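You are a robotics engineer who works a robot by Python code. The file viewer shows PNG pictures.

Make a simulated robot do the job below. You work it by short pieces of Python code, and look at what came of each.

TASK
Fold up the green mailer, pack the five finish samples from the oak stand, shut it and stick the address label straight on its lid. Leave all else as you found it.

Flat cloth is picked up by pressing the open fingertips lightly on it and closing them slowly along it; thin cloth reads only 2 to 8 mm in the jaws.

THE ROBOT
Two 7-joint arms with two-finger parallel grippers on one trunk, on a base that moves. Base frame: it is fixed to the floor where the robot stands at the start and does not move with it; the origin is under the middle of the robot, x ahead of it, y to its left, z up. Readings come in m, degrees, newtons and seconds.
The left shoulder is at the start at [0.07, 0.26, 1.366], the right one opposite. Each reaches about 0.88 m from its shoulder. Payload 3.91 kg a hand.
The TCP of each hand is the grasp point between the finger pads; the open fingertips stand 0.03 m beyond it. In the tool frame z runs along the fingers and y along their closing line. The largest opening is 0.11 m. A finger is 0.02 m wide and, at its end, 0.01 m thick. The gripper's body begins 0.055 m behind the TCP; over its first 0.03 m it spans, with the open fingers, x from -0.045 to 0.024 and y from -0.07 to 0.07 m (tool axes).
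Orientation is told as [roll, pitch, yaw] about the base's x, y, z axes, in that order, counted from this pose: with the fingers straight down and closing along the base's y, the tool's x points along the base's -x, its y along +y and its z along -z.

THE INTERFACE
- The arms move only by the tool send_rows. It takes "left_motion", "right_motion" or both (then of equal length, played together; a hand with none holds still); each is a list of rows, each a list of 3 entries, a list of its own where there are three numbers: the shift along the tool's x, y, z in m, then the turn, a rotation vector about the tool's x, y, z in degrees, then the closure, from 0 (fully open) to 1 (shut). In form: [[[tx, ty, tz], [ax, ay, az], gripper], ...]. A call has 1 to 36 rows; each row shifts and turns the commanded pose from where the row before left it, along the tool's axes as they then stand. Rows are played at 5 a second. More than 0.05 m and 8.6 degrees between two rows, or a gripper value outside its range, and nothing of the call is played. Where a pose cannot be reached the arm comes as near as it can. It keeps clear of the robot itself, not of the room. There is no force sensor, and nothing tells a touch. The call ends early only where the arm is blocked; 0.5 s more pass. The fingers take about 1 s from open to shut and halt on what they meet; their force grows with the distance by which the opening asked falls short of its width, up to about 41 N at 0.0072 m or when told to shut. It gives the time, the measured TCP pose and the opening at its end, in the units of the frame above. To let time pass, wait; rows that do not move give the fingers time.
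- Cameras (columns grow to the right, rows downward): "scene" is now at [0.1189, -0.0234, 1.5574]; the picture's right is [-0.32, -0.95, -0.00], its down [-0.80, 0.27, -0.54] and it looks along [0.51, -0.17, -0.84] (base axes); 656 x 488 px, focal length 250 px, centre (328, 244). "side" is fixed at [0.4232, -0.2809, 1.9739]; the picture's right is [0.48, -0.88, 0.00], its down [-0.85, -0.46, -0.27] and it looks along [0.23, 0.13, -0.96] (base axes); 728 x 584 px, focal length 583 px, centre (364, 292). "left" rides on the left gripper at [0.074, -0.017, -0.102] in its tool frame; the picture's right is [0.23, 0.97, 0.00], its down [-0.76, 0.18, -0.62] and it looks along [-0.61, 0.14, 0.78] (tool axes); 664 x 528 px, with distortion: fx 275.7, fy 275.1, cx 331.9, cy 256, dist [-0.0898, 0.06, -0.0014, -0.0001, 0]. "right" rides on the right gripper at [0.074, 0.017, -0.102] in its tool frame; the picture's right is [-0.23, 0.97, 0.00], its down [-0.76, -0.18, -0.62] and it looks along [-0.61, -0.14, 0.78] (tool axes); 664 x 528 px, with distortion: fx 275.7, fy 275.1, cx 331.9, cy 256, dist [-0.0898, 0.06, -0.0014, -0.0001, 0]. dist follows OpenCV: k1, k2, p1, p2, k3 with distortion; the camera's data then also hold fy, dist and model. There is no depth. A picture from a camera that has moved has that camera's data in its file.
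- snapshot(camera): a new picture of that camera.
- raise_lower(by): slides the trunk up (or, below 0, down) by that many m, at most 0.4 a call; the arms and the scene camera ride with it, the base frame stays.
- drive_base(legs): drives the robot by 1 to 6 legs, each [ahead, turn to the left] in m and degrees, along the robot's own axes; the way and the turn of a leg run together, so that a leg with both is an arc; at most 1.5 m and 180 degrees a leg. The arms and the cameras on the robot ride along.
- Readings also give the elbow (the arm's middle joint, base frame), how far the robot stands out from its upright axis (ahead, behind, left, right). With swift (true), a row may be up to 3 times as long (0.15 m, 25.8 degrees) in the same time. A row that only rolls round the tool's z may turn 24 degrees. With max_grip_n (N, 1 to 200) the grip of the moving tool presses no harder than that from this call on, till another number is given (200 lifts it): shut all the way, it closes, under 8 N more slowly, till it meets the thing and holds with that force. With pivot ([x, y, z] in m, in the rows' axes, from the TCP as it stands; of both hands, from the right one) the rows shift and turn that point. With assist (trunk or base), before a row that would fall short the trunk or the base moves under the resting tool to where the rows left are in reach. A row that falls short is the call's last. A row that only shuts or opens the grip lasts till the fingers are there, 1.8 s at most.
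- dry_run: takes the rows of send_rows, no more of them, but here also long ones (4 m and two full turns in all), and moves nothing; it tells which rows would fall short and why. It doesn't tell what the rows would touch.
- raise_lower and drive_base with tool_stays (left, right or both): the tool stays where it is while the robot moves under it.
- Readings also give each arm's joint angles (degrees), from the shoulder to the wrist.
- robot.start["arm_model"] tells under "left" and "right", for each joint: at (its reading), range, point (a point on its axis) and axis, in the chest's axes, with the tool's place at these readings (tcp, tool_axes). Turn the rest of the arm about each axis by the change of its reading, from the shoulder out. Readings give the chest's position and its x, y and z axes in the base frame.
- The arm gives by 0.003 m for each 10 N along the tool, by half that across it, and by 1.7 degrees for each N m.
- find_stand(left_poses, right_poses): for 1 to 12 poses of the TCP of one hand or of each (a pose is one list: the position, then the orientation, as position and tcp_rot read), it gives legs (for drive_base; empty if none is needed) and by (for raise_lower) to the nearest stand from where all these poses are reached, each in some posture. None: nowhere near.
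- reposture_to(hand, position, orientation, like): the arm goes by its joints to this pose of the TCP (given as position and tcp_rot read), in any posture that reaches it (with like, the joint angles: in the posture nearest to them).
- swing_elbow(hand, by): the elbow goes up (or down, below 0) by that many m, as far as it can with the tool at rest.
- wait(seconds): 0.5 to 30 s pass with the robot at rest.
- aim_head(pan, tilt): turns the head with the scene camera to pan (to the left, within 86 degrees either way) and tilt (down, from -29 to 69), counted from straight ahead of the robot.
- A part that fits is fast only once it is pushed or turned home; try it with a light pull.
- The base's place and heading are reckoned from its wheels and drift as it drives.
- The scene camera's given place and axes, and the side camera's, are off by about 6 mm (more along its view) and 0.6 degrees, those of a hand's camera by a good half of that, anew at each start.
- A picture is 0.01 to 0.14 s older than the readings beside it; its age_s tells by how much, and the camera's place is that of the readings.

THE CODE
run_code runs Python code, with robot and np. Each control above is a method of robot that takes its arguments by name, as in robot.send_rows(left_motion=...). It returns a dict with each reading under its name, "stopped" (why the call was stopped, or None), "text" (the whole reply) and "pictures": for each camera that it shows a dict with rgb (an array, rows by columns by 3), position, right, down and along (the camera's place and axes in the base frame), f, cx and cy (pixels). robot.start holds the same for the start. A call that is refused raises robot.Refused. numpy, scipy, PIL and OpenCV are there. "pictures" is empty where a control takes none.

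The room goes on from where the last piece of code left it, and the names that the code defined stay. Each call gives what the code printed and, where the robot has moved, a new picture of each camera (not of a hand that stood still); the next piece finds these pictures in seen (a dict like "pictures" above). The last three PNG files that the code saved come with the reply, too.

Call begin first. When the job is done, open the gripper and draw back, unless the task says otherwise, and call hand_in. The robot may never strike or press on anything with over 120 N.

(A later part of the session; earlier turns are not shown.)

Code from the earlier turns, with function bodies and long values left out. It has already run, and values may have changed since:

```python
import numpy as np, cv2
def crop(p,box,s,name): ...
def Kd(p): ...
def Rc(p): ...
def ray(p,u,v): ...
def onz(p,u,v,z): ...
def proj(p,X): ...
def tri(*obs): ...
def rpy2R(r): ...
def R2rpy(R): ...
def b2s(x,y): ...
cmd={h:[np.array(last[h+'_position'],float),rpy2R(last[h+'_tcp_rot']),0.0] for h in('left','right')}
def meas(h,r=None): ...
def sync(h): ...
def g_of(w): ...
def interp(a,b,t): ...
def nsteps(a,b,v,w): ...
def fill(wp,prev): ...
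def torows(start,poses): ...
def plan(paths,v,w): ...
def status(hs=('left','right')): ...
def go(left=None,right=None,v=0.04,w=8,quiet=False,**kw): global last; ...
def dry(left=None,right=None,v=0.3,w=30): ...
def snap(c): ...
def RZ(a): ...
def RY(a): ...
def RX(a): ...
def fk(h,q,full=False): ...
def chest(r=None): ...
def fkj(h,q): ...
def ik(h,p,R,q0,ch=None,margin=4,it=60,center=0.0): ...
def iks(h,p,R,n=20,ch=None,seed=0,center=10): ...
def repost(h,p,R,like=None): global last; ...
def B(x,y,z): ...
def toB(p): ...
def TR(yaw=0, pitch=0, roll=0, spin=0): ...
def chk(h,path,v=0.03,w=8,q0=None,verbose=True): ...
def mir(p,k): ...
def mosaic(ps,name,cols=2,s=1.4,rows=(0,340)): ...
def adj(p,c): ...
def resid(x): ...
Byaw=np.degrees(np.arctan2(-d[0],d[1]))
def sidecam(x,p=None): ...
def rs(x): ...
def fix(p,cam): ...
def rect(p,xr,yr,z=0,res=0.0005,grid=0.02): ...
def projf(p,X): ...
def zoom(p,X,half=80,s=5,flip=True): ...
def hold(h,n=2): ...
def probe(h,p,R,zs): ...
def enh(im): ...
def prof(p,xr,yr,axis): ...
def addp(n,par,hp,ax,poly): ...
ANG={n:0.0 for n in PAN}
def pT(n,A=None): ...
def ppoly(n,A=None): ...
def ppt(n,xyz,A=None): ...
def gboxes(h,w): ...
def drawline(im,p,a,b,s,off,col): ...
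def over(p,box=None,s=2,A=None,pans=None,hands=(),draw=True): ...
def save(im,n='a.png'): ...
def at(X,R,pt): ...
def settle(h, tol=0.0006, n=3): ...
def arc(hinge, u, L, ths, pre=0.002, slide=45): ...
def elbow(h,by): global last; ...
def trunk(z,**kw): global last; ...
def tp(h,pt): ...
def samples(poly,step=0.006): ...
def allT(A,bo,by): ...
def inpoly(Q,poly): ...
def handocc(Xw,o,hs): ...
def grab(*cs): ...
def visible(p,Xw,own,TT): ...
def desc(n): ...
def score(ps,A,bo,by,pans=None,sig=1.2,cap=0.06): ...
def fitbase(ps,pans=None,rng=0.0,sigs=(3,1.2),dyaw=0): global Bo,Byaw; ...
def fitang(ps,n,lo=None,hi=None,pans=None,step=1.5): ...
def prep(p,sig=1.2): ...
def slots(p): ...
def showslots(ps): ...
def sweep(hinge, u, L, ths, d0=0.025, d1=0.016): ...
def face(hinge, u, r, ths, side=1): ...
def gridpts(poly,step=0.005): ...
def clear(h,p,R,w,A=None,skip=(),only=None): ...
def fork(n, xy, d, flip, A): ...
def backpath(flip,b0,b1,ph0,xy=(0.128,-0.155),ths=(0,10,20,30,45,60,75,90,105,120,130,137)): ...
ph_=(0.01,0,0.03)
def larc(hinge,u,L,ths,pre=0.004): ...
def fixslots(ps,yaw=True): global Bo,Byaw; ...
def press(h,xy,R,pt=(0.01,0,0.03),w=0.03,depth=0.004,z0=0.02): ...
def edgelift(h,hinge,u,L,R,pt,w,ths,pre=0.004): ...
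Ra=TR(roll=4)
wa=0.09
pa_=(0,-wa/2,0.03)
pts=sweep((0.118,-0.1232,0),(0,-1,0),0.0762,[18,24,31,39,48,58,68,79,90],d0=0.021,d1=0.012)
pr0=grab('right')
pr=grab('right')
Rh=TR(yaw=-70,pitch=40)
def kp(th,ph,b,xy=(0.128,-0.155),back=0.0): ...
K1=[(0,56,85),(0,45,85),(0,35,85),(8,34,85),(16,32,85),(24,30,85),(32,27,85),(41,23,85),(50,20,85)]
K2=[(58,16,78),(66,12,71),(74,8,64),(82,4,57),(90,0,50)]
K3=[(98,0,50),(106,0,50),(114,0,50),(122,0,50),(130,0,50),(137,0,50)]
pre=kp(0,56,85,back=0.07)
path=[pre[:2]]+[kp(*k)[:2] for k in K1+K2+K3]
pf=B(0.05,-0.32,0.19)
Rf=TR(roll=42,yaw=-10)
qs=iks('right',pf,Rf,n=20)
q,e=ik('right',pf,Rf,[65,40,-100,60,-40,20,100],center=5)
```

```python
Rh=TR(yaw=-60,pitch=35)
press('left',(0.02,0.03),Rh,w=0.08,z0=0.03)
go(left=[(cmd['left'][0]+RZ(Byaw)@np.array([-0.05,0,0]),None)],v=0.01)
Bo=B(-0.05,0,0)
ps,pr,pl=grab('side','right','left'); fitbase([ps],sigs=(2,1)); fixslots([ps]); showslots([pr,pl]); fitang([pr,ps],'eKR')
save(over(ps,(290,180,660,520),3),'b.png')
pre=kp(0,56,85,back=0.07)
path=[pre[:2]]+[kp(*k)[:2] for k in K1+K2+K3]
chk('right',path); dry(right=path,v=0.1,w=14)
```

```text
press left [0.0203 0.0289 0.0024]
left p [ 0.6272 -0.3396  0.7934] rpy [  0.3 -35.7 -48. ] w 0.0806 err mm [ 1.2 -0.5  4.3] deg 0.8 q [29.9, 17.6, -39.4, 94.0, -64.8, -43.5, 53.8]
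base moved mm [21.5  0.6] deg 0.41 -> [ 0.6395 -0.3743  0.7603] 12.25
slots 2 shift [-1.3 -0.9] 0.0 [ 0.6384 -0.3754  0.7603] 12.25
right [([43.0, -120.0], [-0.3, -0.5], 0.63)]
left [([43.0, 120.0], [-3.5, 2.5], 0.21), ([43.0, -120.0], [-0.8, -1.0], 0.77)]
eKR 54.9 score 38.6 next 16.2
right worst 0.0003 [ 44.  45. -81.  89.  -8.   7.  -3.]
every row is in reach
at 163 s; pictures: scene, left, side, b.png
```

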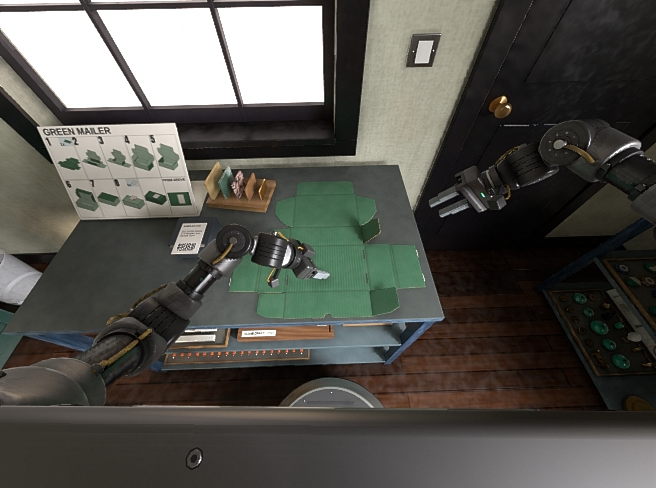

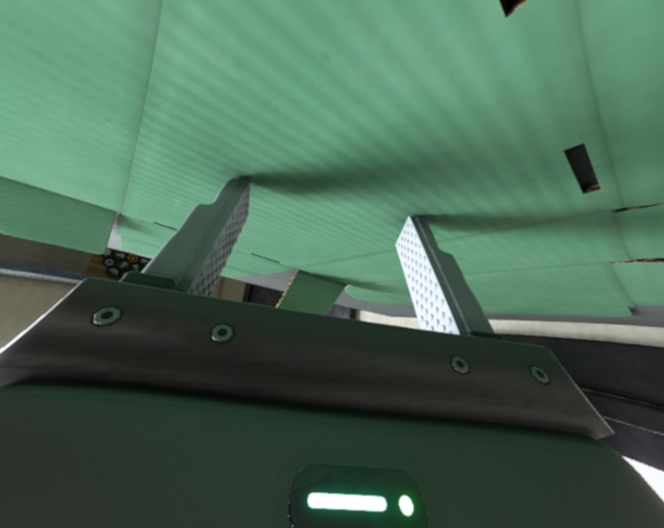

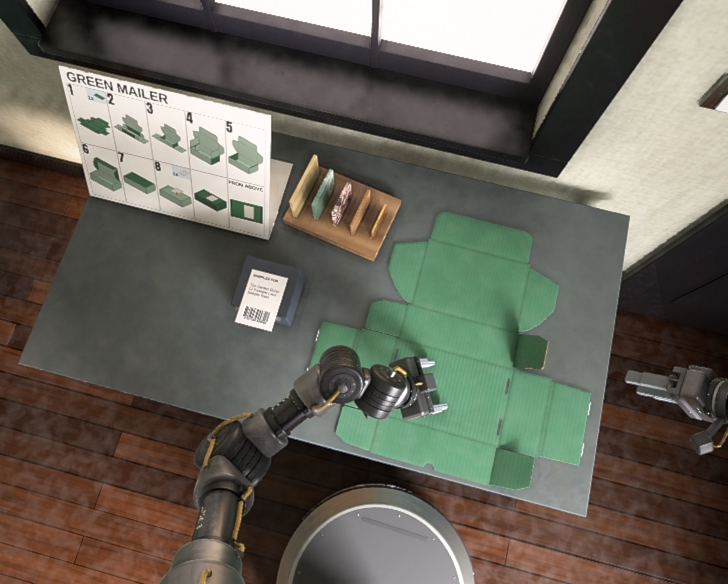

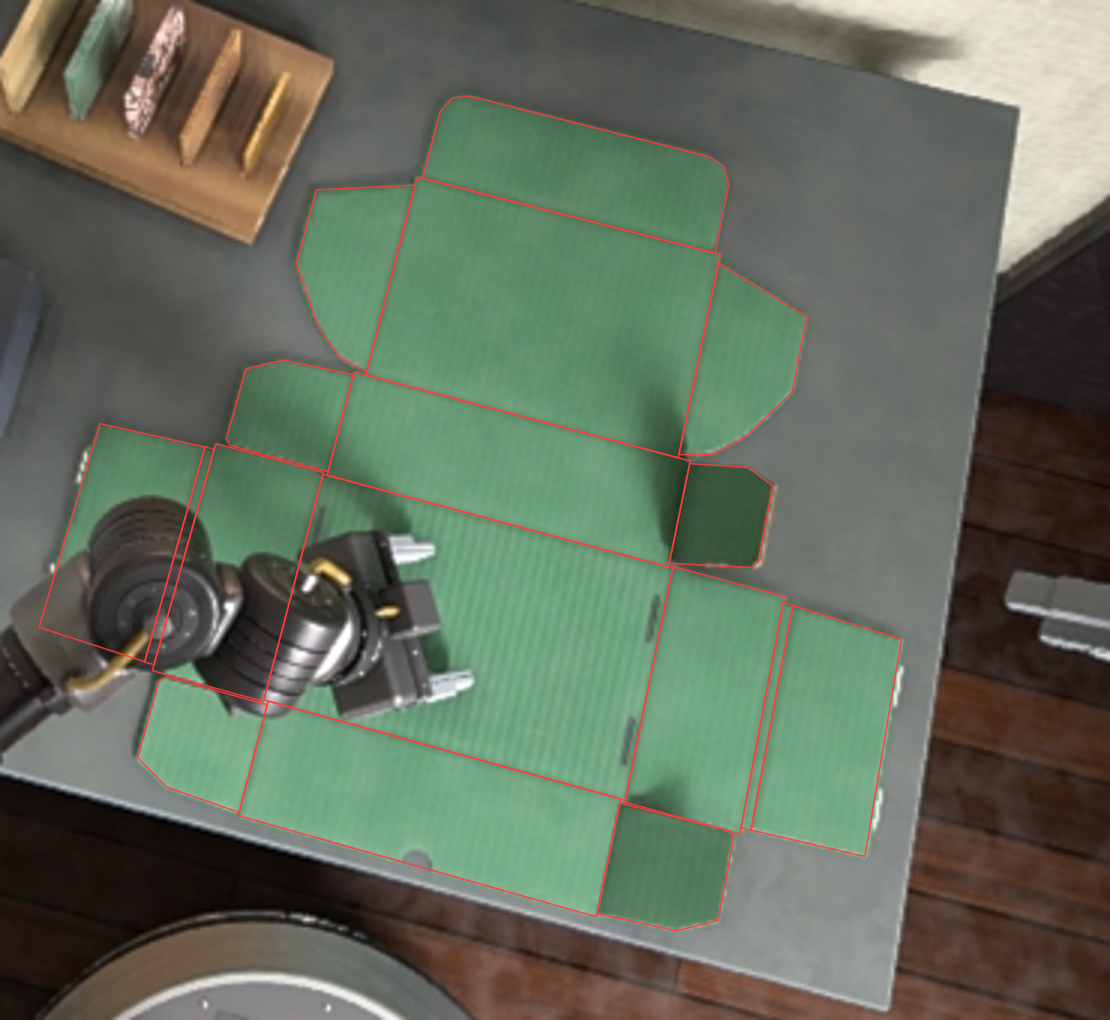

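```python
go(right=[(*pre[:2],g_of(0.03))],v=0.03,quiet=True)
go(right=[kp(0,55,85)[:2]],v=0.02)
p0=grab('right')
go(right=[(None,None,g_of(0.006))],quiet=True)
go(right=[kp(0,45,85)[:2],kp(0,35,85)[:2]],v=0.02,quiet=True)
go(right=[(None,None,1.0)])
go(right=[kp(*k)[:2] for k in K1[3:]],v=0.02,w=5); status(['left'])
ANG.update(K=50,eKR=20)
ps,pr,pl=grab('side','right','left'); showslots([ps,pr,pl]); fitang([ps,pr,pl],'K',pans=['K','eKL','eKR']); fitang([ps,pl],'lid')
save(over(ps,(290,180,660,520),3),'b.png'); save(np.hstack([over(p0,(180,30,480,330),3),over(pr,(180,30,480,330),3)]))
```

```text
right p [ 0.8    -0.5029  0.8121] rpy [35.1  4.1 15.3] w 0.0304 err mm [ 0.3 -0.2  0. ] deg 0.2 q [74.2, 5.4, -114.1, 22.1, -52.8, 50.5, 117.3]
right p [ 0.8022 -0.5196  0.7976] rpy [55.1  2.7 16.3] w 0.0021 err mm [-0.7 -2.1  0.7] deg 0.2 q [64.8, 7.8, -121.2, 11.3, -14.1, 76.4, 140.2]
right p [ 0.7696 -0.5331  0.814 ] rpy [ 65.2 -48.   18.6] w 0.0021 err mm [-1.9 -1.2  1.1] deg 0.5 q [55.6, 32.1, -92.3, 54.9, -7.8, 48.6, 88.9]
left p [ 0.6267 -0.3399  0.7935] rpy [  0.1 -35.7 -47.9] w 0.08 err mm [ 0.7 -0.8  4.4] deg 0.8 q [29.8, 17.6, -39.4, 94.1, -64.9, -43.6, 53.8]
side [([-43.0, -120.0], [-0.5, 0.3], 0.73), ([43.0, -120.0], [-0.8, 0.8], 0.75)]
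right [([43.0, -120.0], [11.0, -4.5], 0.94)]
left [([43.0, 120.0], [-6.0, 1.5], 0.22), ([43.0, -120.0], [-1.5, -1.0], 0.77)]
K 50.8 score 60.2 next 29.4
lid -6.0 score 67.2 next 1.8
at 172 s; pictures: scene, right, side, b.png, a.png
```

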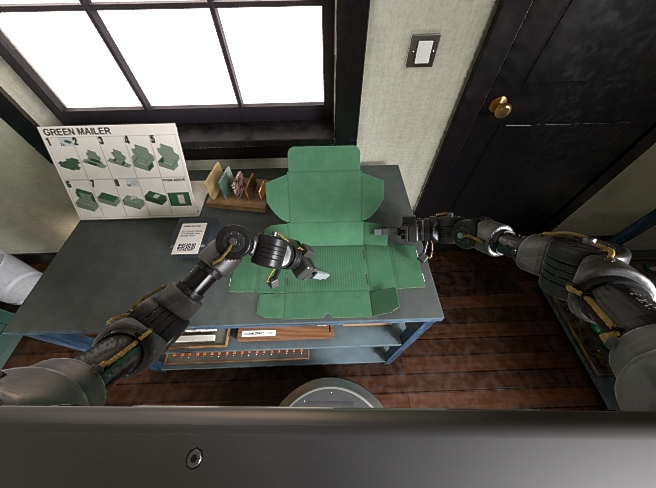

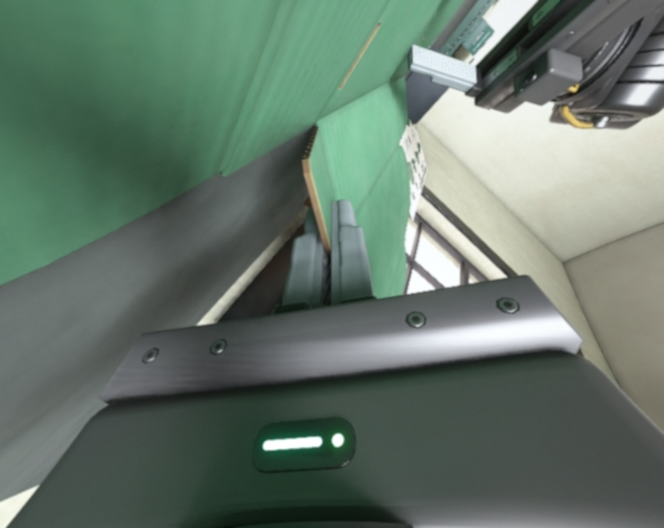

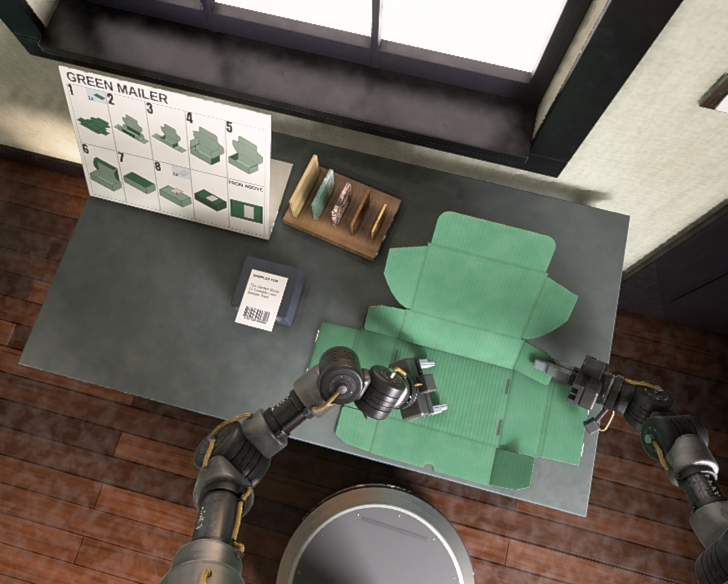

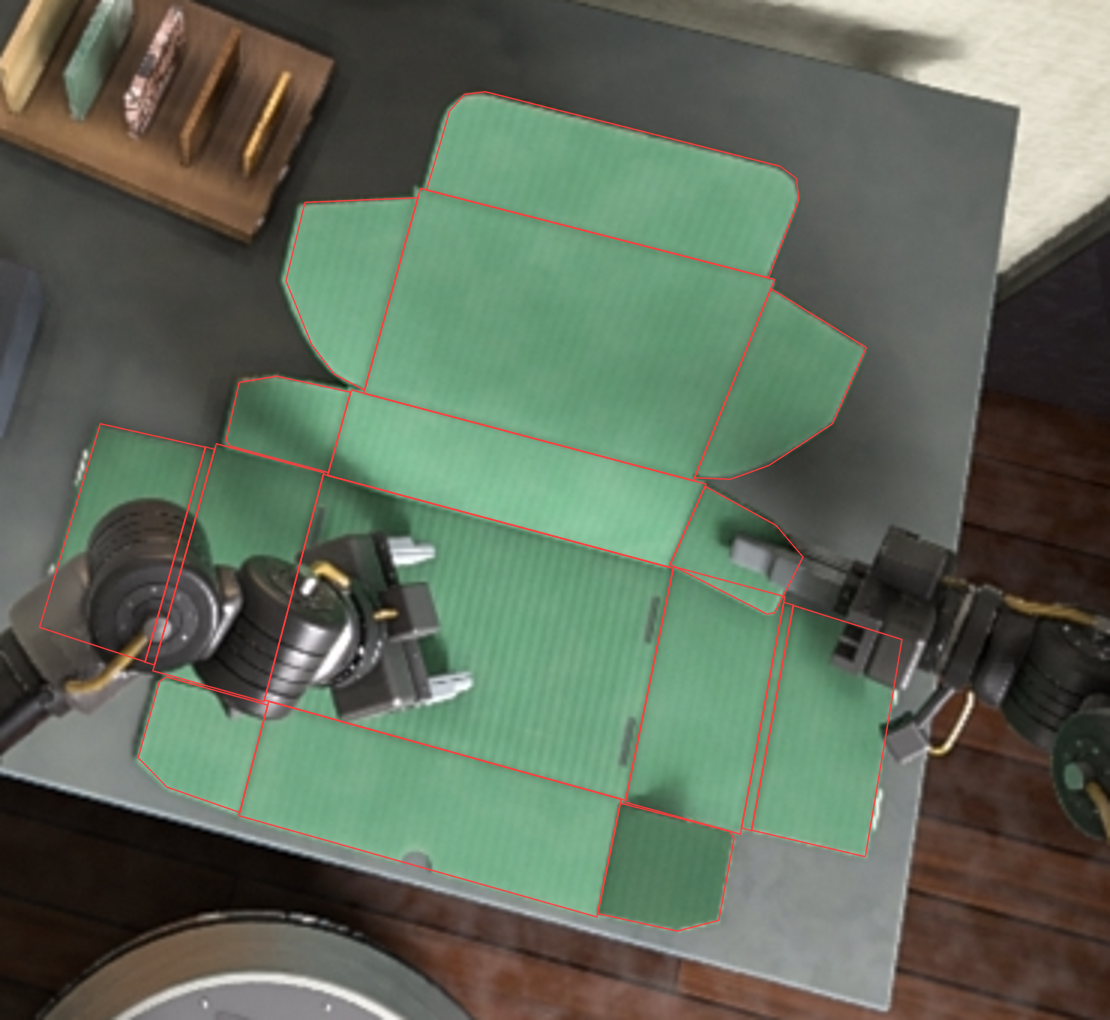

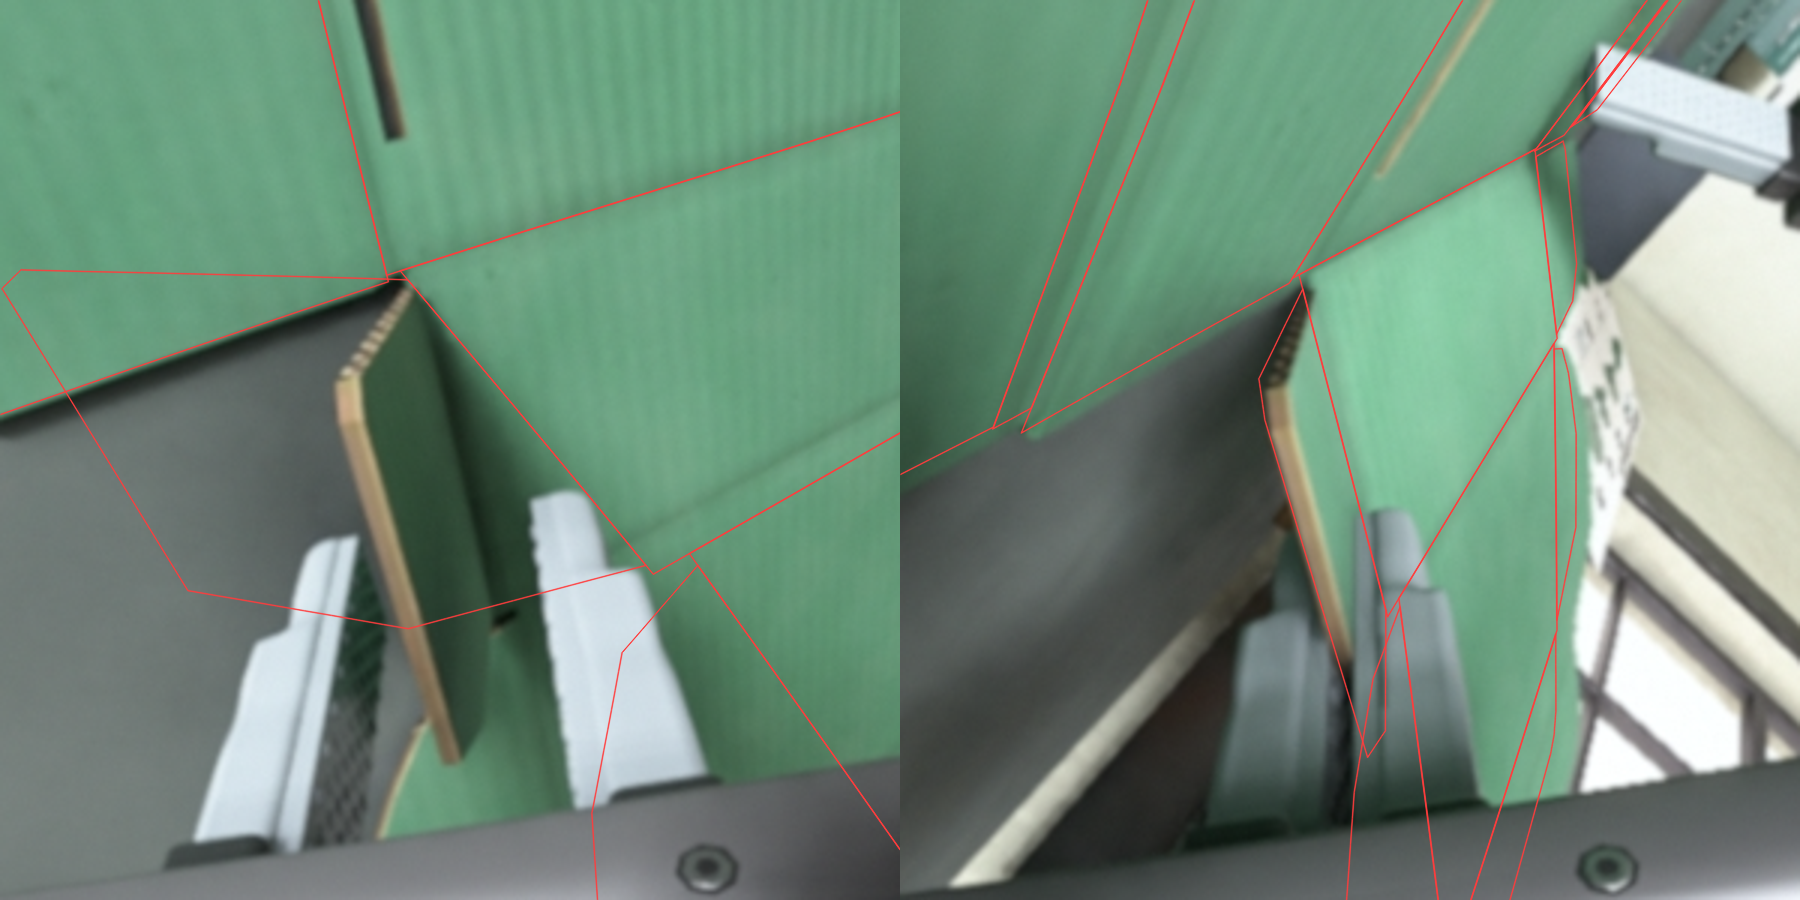

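```python
go(right=[(None,None,g_of(0.0053))],quiet=True)
go(right=[kp(*k)[:2] for k in K2],v=0.02,w=5)
go(right=[(None,None,1.0)])
ANG.update(K=90,eKR=0,lid=0)
ps,pr,pl=grab('side','right','left'); showslots([ps]); fitang([ps,pl],'K',pans=['K','eKL','eKR']); fitang([ps,pl],'lid')
save(over(ps,(290,180,728,520),3),'b.png')
Lp=[(cmd['left'][0]+[0,0,0.03],None),(B(-0.13,0.30,0.17),TR(yaw=-55,pitch=45),0.0)]
dry(left=Lp,v=0.05,w=8)
```

```text
right p [ 0.7567 -0.536   0.826 ] rpy [ -0.  -50.2 101.2] w 0.0082 err mm [ 1.  -3.9 -1.5] deg 1.1 q [77.4, 30.0, -121.8, 65.9, -11.0, 39.3, 56.1]
right p [ 0.7575 -0.5378  0.8255] rpy [ -0.1 -50.1 101.3] w 0.0016 err mm [ 1.8 -5.7 -2. ] deg 1.0 q [78.7, 29.7, -125.4, 66.6, -7.0, 39.3, 59.0]
side [([-43.0, -120.0], [3.0, 2.0], 0.46), ([43.0, -120.0], [3.7, 4.2], 0.48)]
K 101.6 score 66.2 next 24.3
lid -0.4 score 146.0 next 60.7
every row is in reach
at 177 s; pictures: scene, right, side, b.png
```

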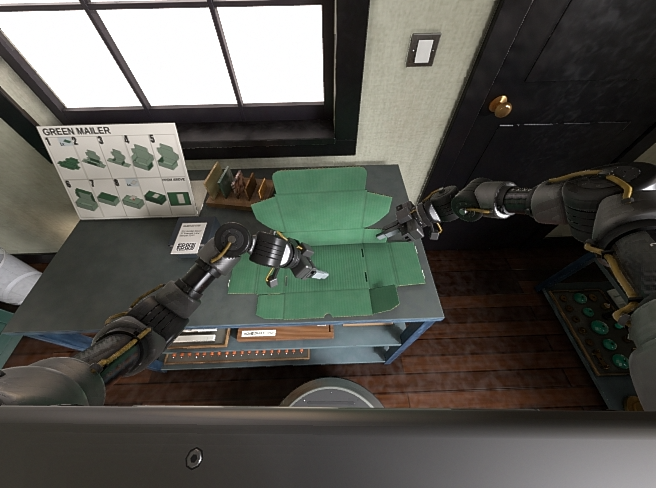

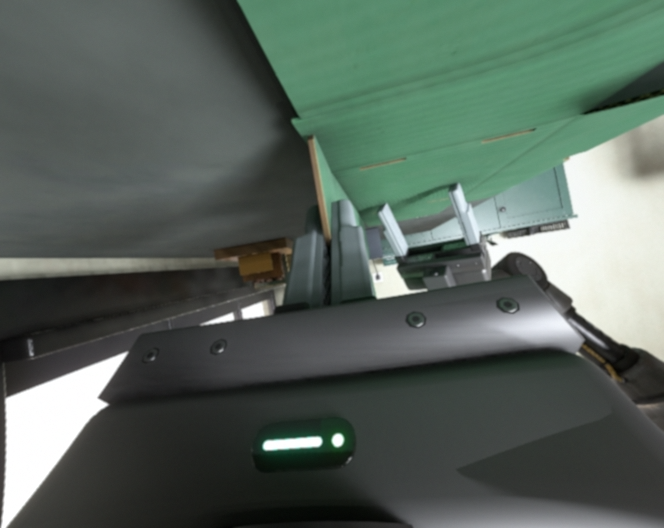

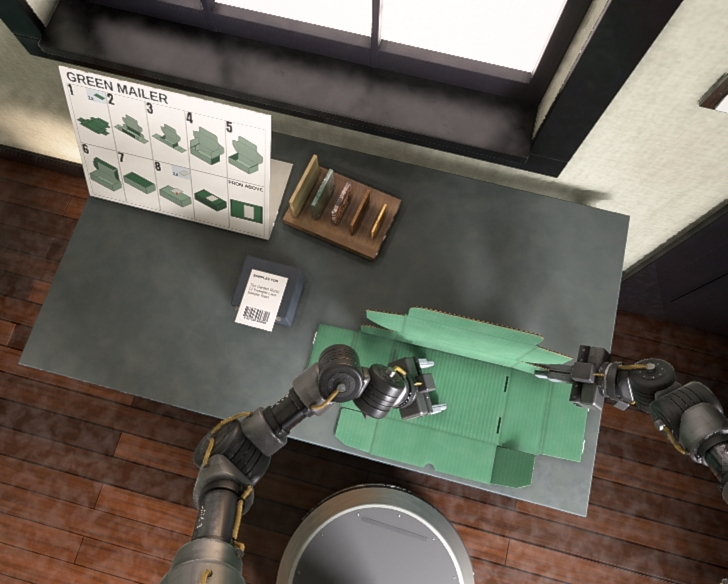

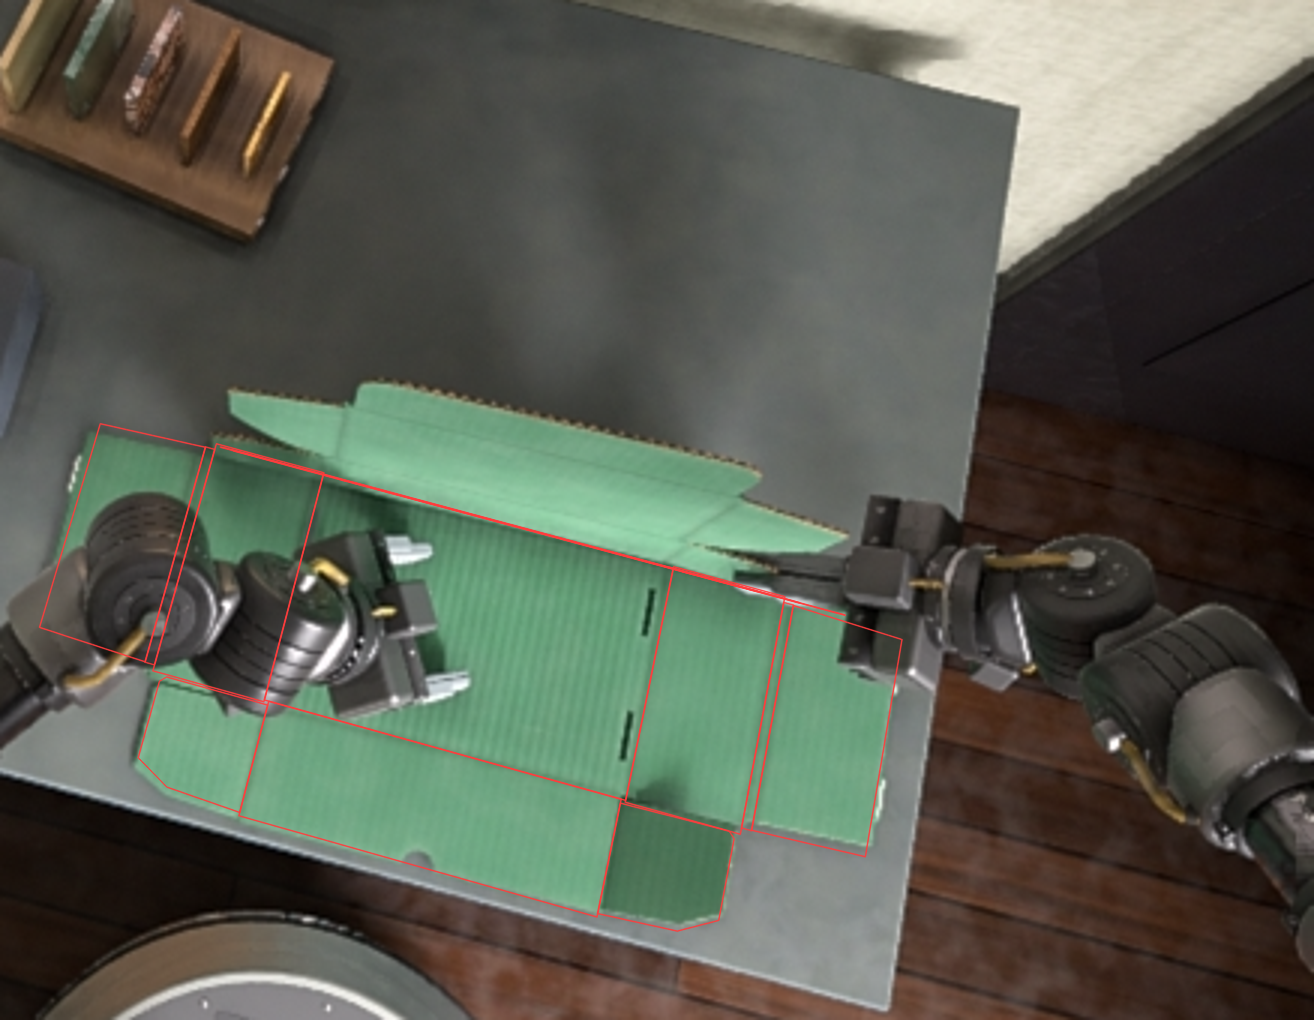

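```python
ANG.update(K=88,lid=0)
go(right=[(None,None,g_of(0.02))]); status(['left'])
ps,pr,pl=grab('side','right','left')
flat=['base','F','eFL','oL','rL','iL','oR','rR','iR']
fitbase([ps],pans=flat,sigs=(2,1)); showslots([ps]); fixslots([ps]); fitang([ps],'K',60,92)
save(over(ps,(290,280,728,520),3),'b.png'); save(over(pr,(180,30,560,330),3))
```

```text
right p [ 0.7549 -0.5325  0.8283] rpy [ -0.3 -49.8 102.3] w 0.0207 err mm [-0.8 -0.4  0.8] deg 0.3 q [79.2, 29.0, -125.7, 66.7, -7.4, 39.3, 58.8]
left p [ 0.6249 -0.338   0.7933] rpy [ -0.1 -35.4 -48.2] w 0.0801 err mm [-1.1  1.1  4.2] deg 0.4 q [30.0, 17.7, -39.3, 94.4, -65.7, -43.6, 54.5]
base moved mm [-1.3  4.5] deg 1.15 -> [ 0.6362 -0.3713  0.7603] 13.4
side [([-43.0, -120.0], [-0.3, -1.3], 0.72), ([43.0, -120.0], [0.7, -1.0], 0.72)]
slots 2 shift [ 0.2 -1.1] 0.0 [ 0.6368 -0.3724  0.7603] 13.4
K 63.0 score 99.9 next 9.7
at 178 s; pictures: scene, right, side, b.png, a.png
```

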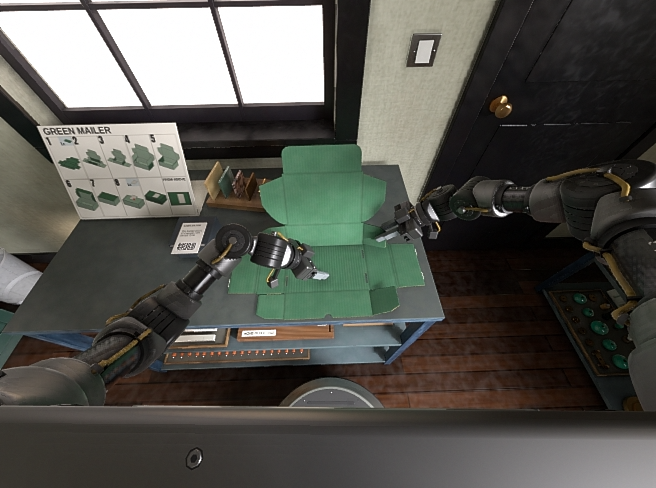

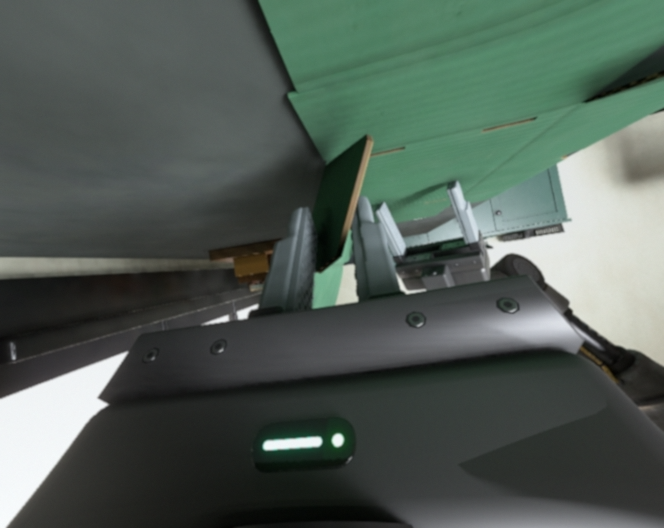

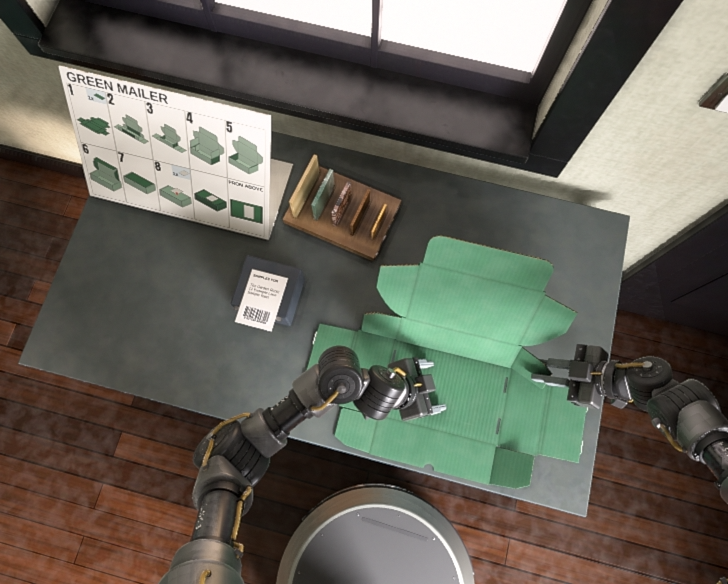

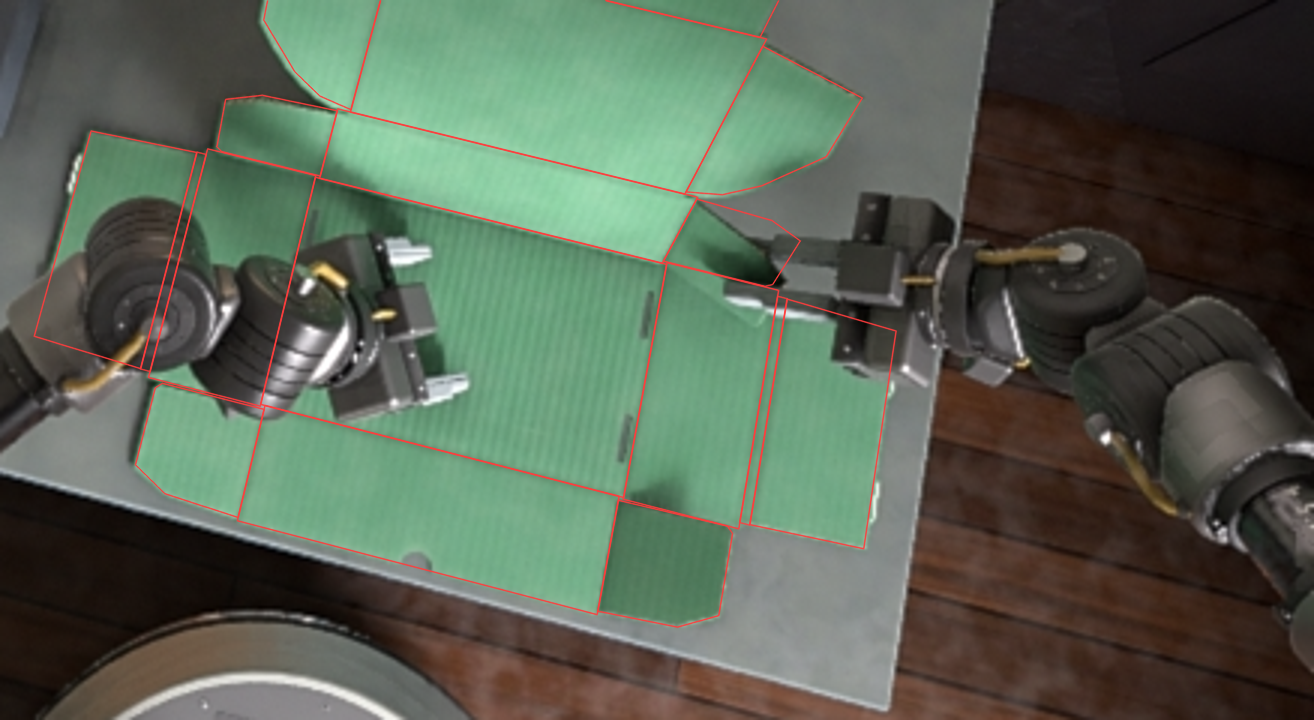

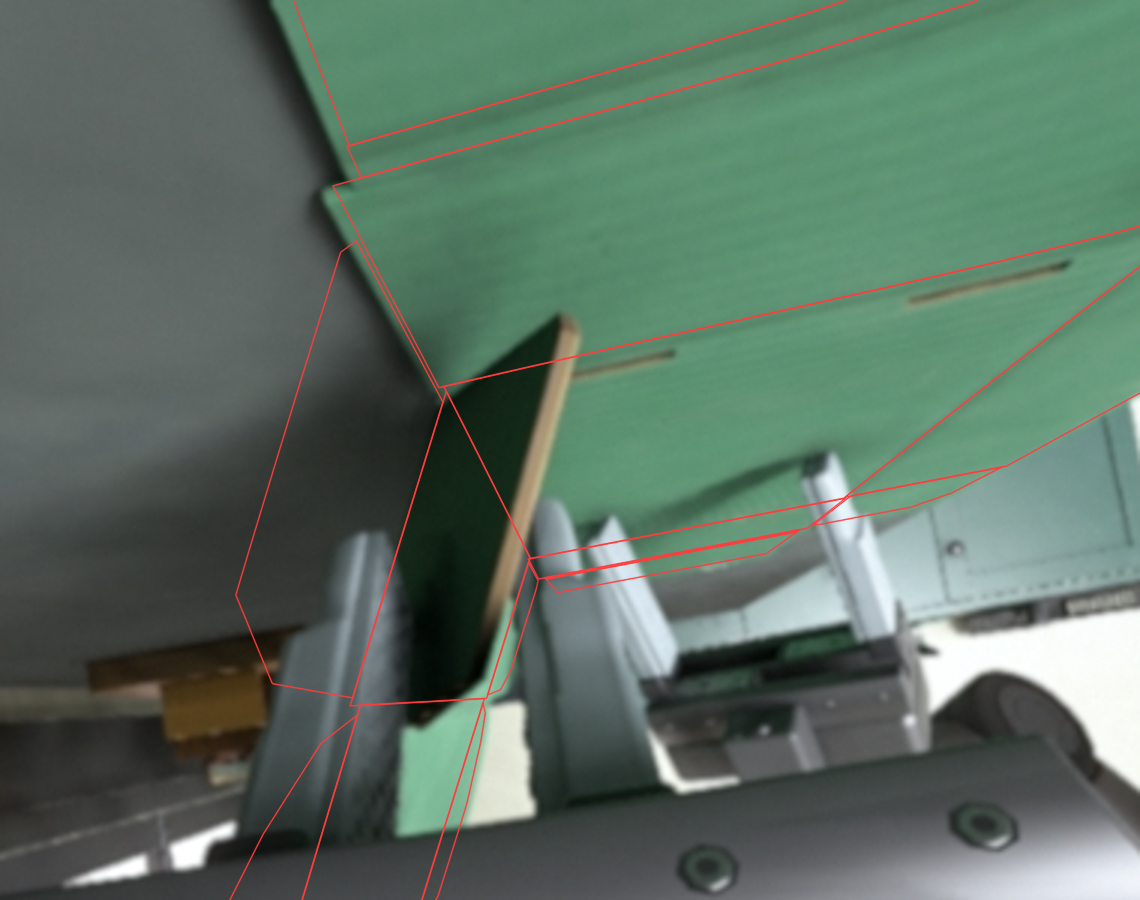

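```python
fitang([pr,ps],'eKR',0,60); fitang([ps],'K',pans=['K','eKL']); fitang([ps],'lid',-10,10)
th,ph=ANG['K'],ANG['eKR']
for k in[(th,ph,50),(75,15,50),(90,0,50)]:
    p,R,A=kp(*k); print(k,clear('right',p,R,0.02,A,skip=('eKR',))[:3])
go(right=[(*kp((th+90)/2,ph/2,50)[:2],g_of(0.024)),kp(th,ph,50)[:2]],v=0.01,w=4)
ps,pr=grab('side','right'); fitang([ps],'K',pans=['K','eKL']);fitang([pr,ps],'eKR',0,60); fitang([ps],'lid',-10,10)
save(over(pr,(180,30,560,330),3))
```

```text
eKR 27.0 score 30.1 next 11.2
K 67.1 score 37.0 next 27.7
lid -5.9 score 64.1 next -11.4
(67.125, 27.0, 50) [(21.5, 'dR', 'block'), (26.0, 'K', 'tip+'), (26.0, 'K', 'tip-')]
(75, 15, 50) [(13.7, 'dR', 'block'), (26.0, 'K', 'tip+'), (26.0, 'K', 'tip-')]
(90, 0, 50) [(10.6, 'dR', 'block'), (26.0, 'K', 'tip+'), (26.0, 'K', 'tip-')]
right p [ 0.7567 -0.5209  0.8336] rpy [ 25.4 -36.5  58.8] w 0.0238 err mm [-1.7 -0.7  1.6] deg 0.2 q [79.2, 29.6, -117.1, 71.3, -21.4, 28.5, 87.0]
K 51.4 score 33.5 next 29.9
eKR 35.6 score 28.2 next 14.0
lid -7.4 score 69.3 next -5.9
at 180 s; pictures: scene, right, side, a.png
```

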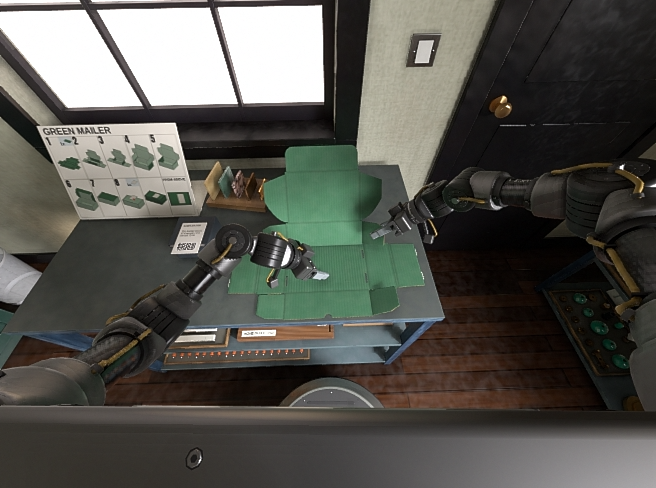

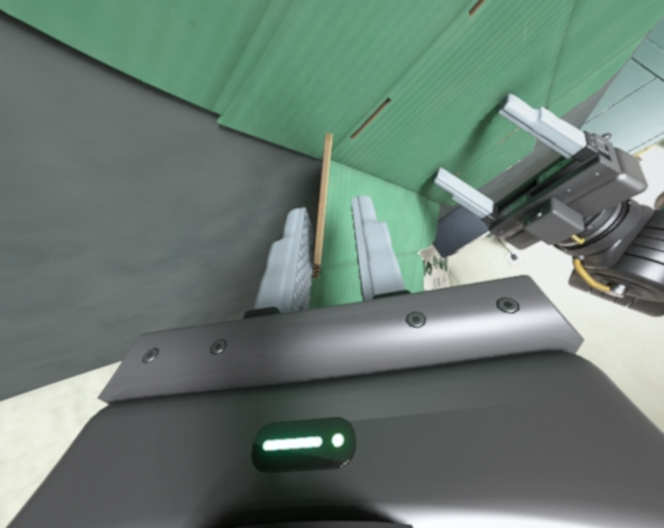

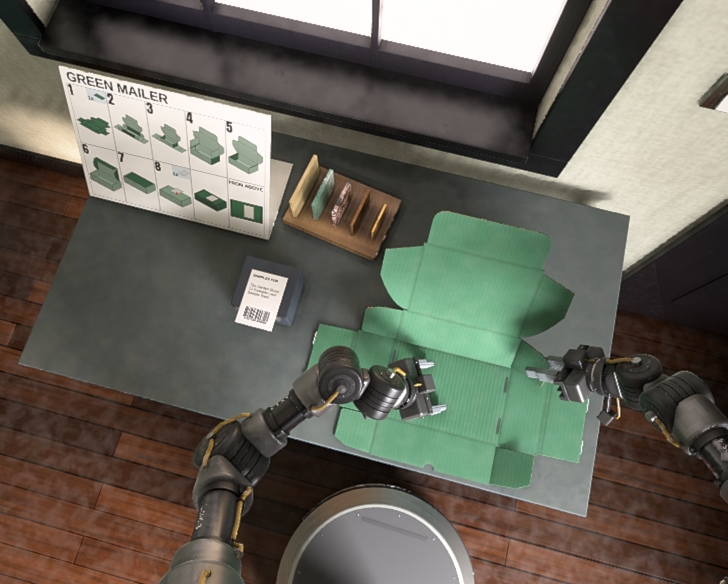

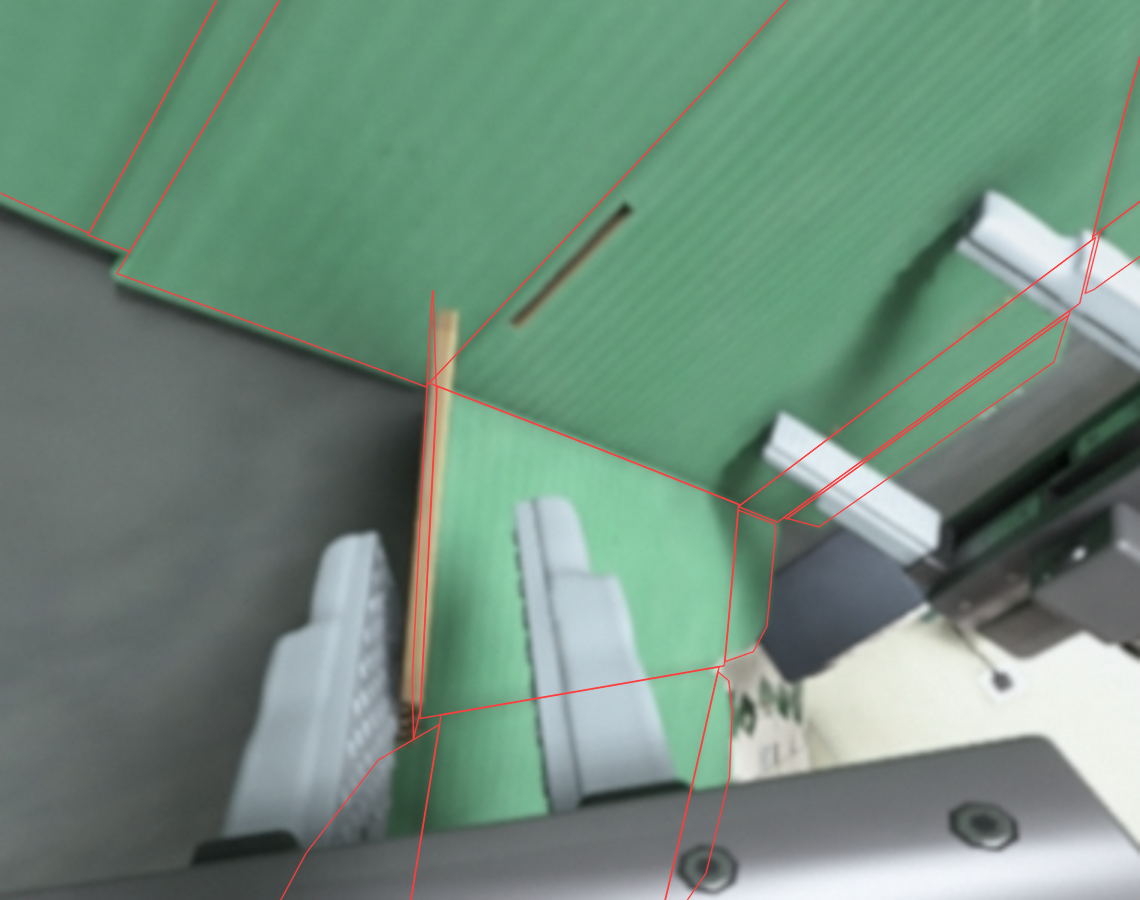

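```python
seqK=[(51,36),(58,30),(66,22),(74,15),(82,7),(90,0)]
r=dry(right=[kp(a,b,50)[:2] for a,b in seqK],v=0.05,w=8)
go(right=[kp(51,36,50)[:2]],v=0.01,w=4)
go(right=[(None,None,1.0)])
go(right=[kp(a,b,50)[:2] for a,b in seqK[1:]],v=0.01,w=5)
ANG.update(K=90,eKR=0,lid=0)
ps,pr=grab('side','right'); showslots([ps]); 
save(over(ps,(290,280,728,520),3),'b.png'); save(over(pr,(180,30,560,330),3))
```

```text
every row is in reach
right p [ 0.7691 -0.512   0.8325] rpy [ 32.9 -21.1  47.1] w 0.0238 err mm [-1.6  0.7 -0.6] deg 0.3 q [80.2, 22.0, -116.9, 59.4, -32.9, 37.4, 99.0]
right p [ 0.7685 -0.5133  0.8333] rpy [ 32.7 -21.1  47. ] w 0.0021 err mm [-2.2 -0.6  0.2] deg 0.5 q [80.4, 22.2, -116.9, 59.7, -33.0, 37.0, 99.0]
right p [ 0.7574 -0.5286  0.8269] rpy [ -0.4 -50.2 103.6] w 0.0021 err mm [ 0.3 -1.9 -0.6] deg 0.3 q [77.9, 27.9, -123.9, 63.8, -9.3, 41.5, 56.4]
side [([-43.0, -120.0], [1.3, -0.5], 0.45), ([43.0, -120.0], [1.7, 0.5], 0.48)]
at 186 s; pictures: scene, right, side, b.png, a.png
```

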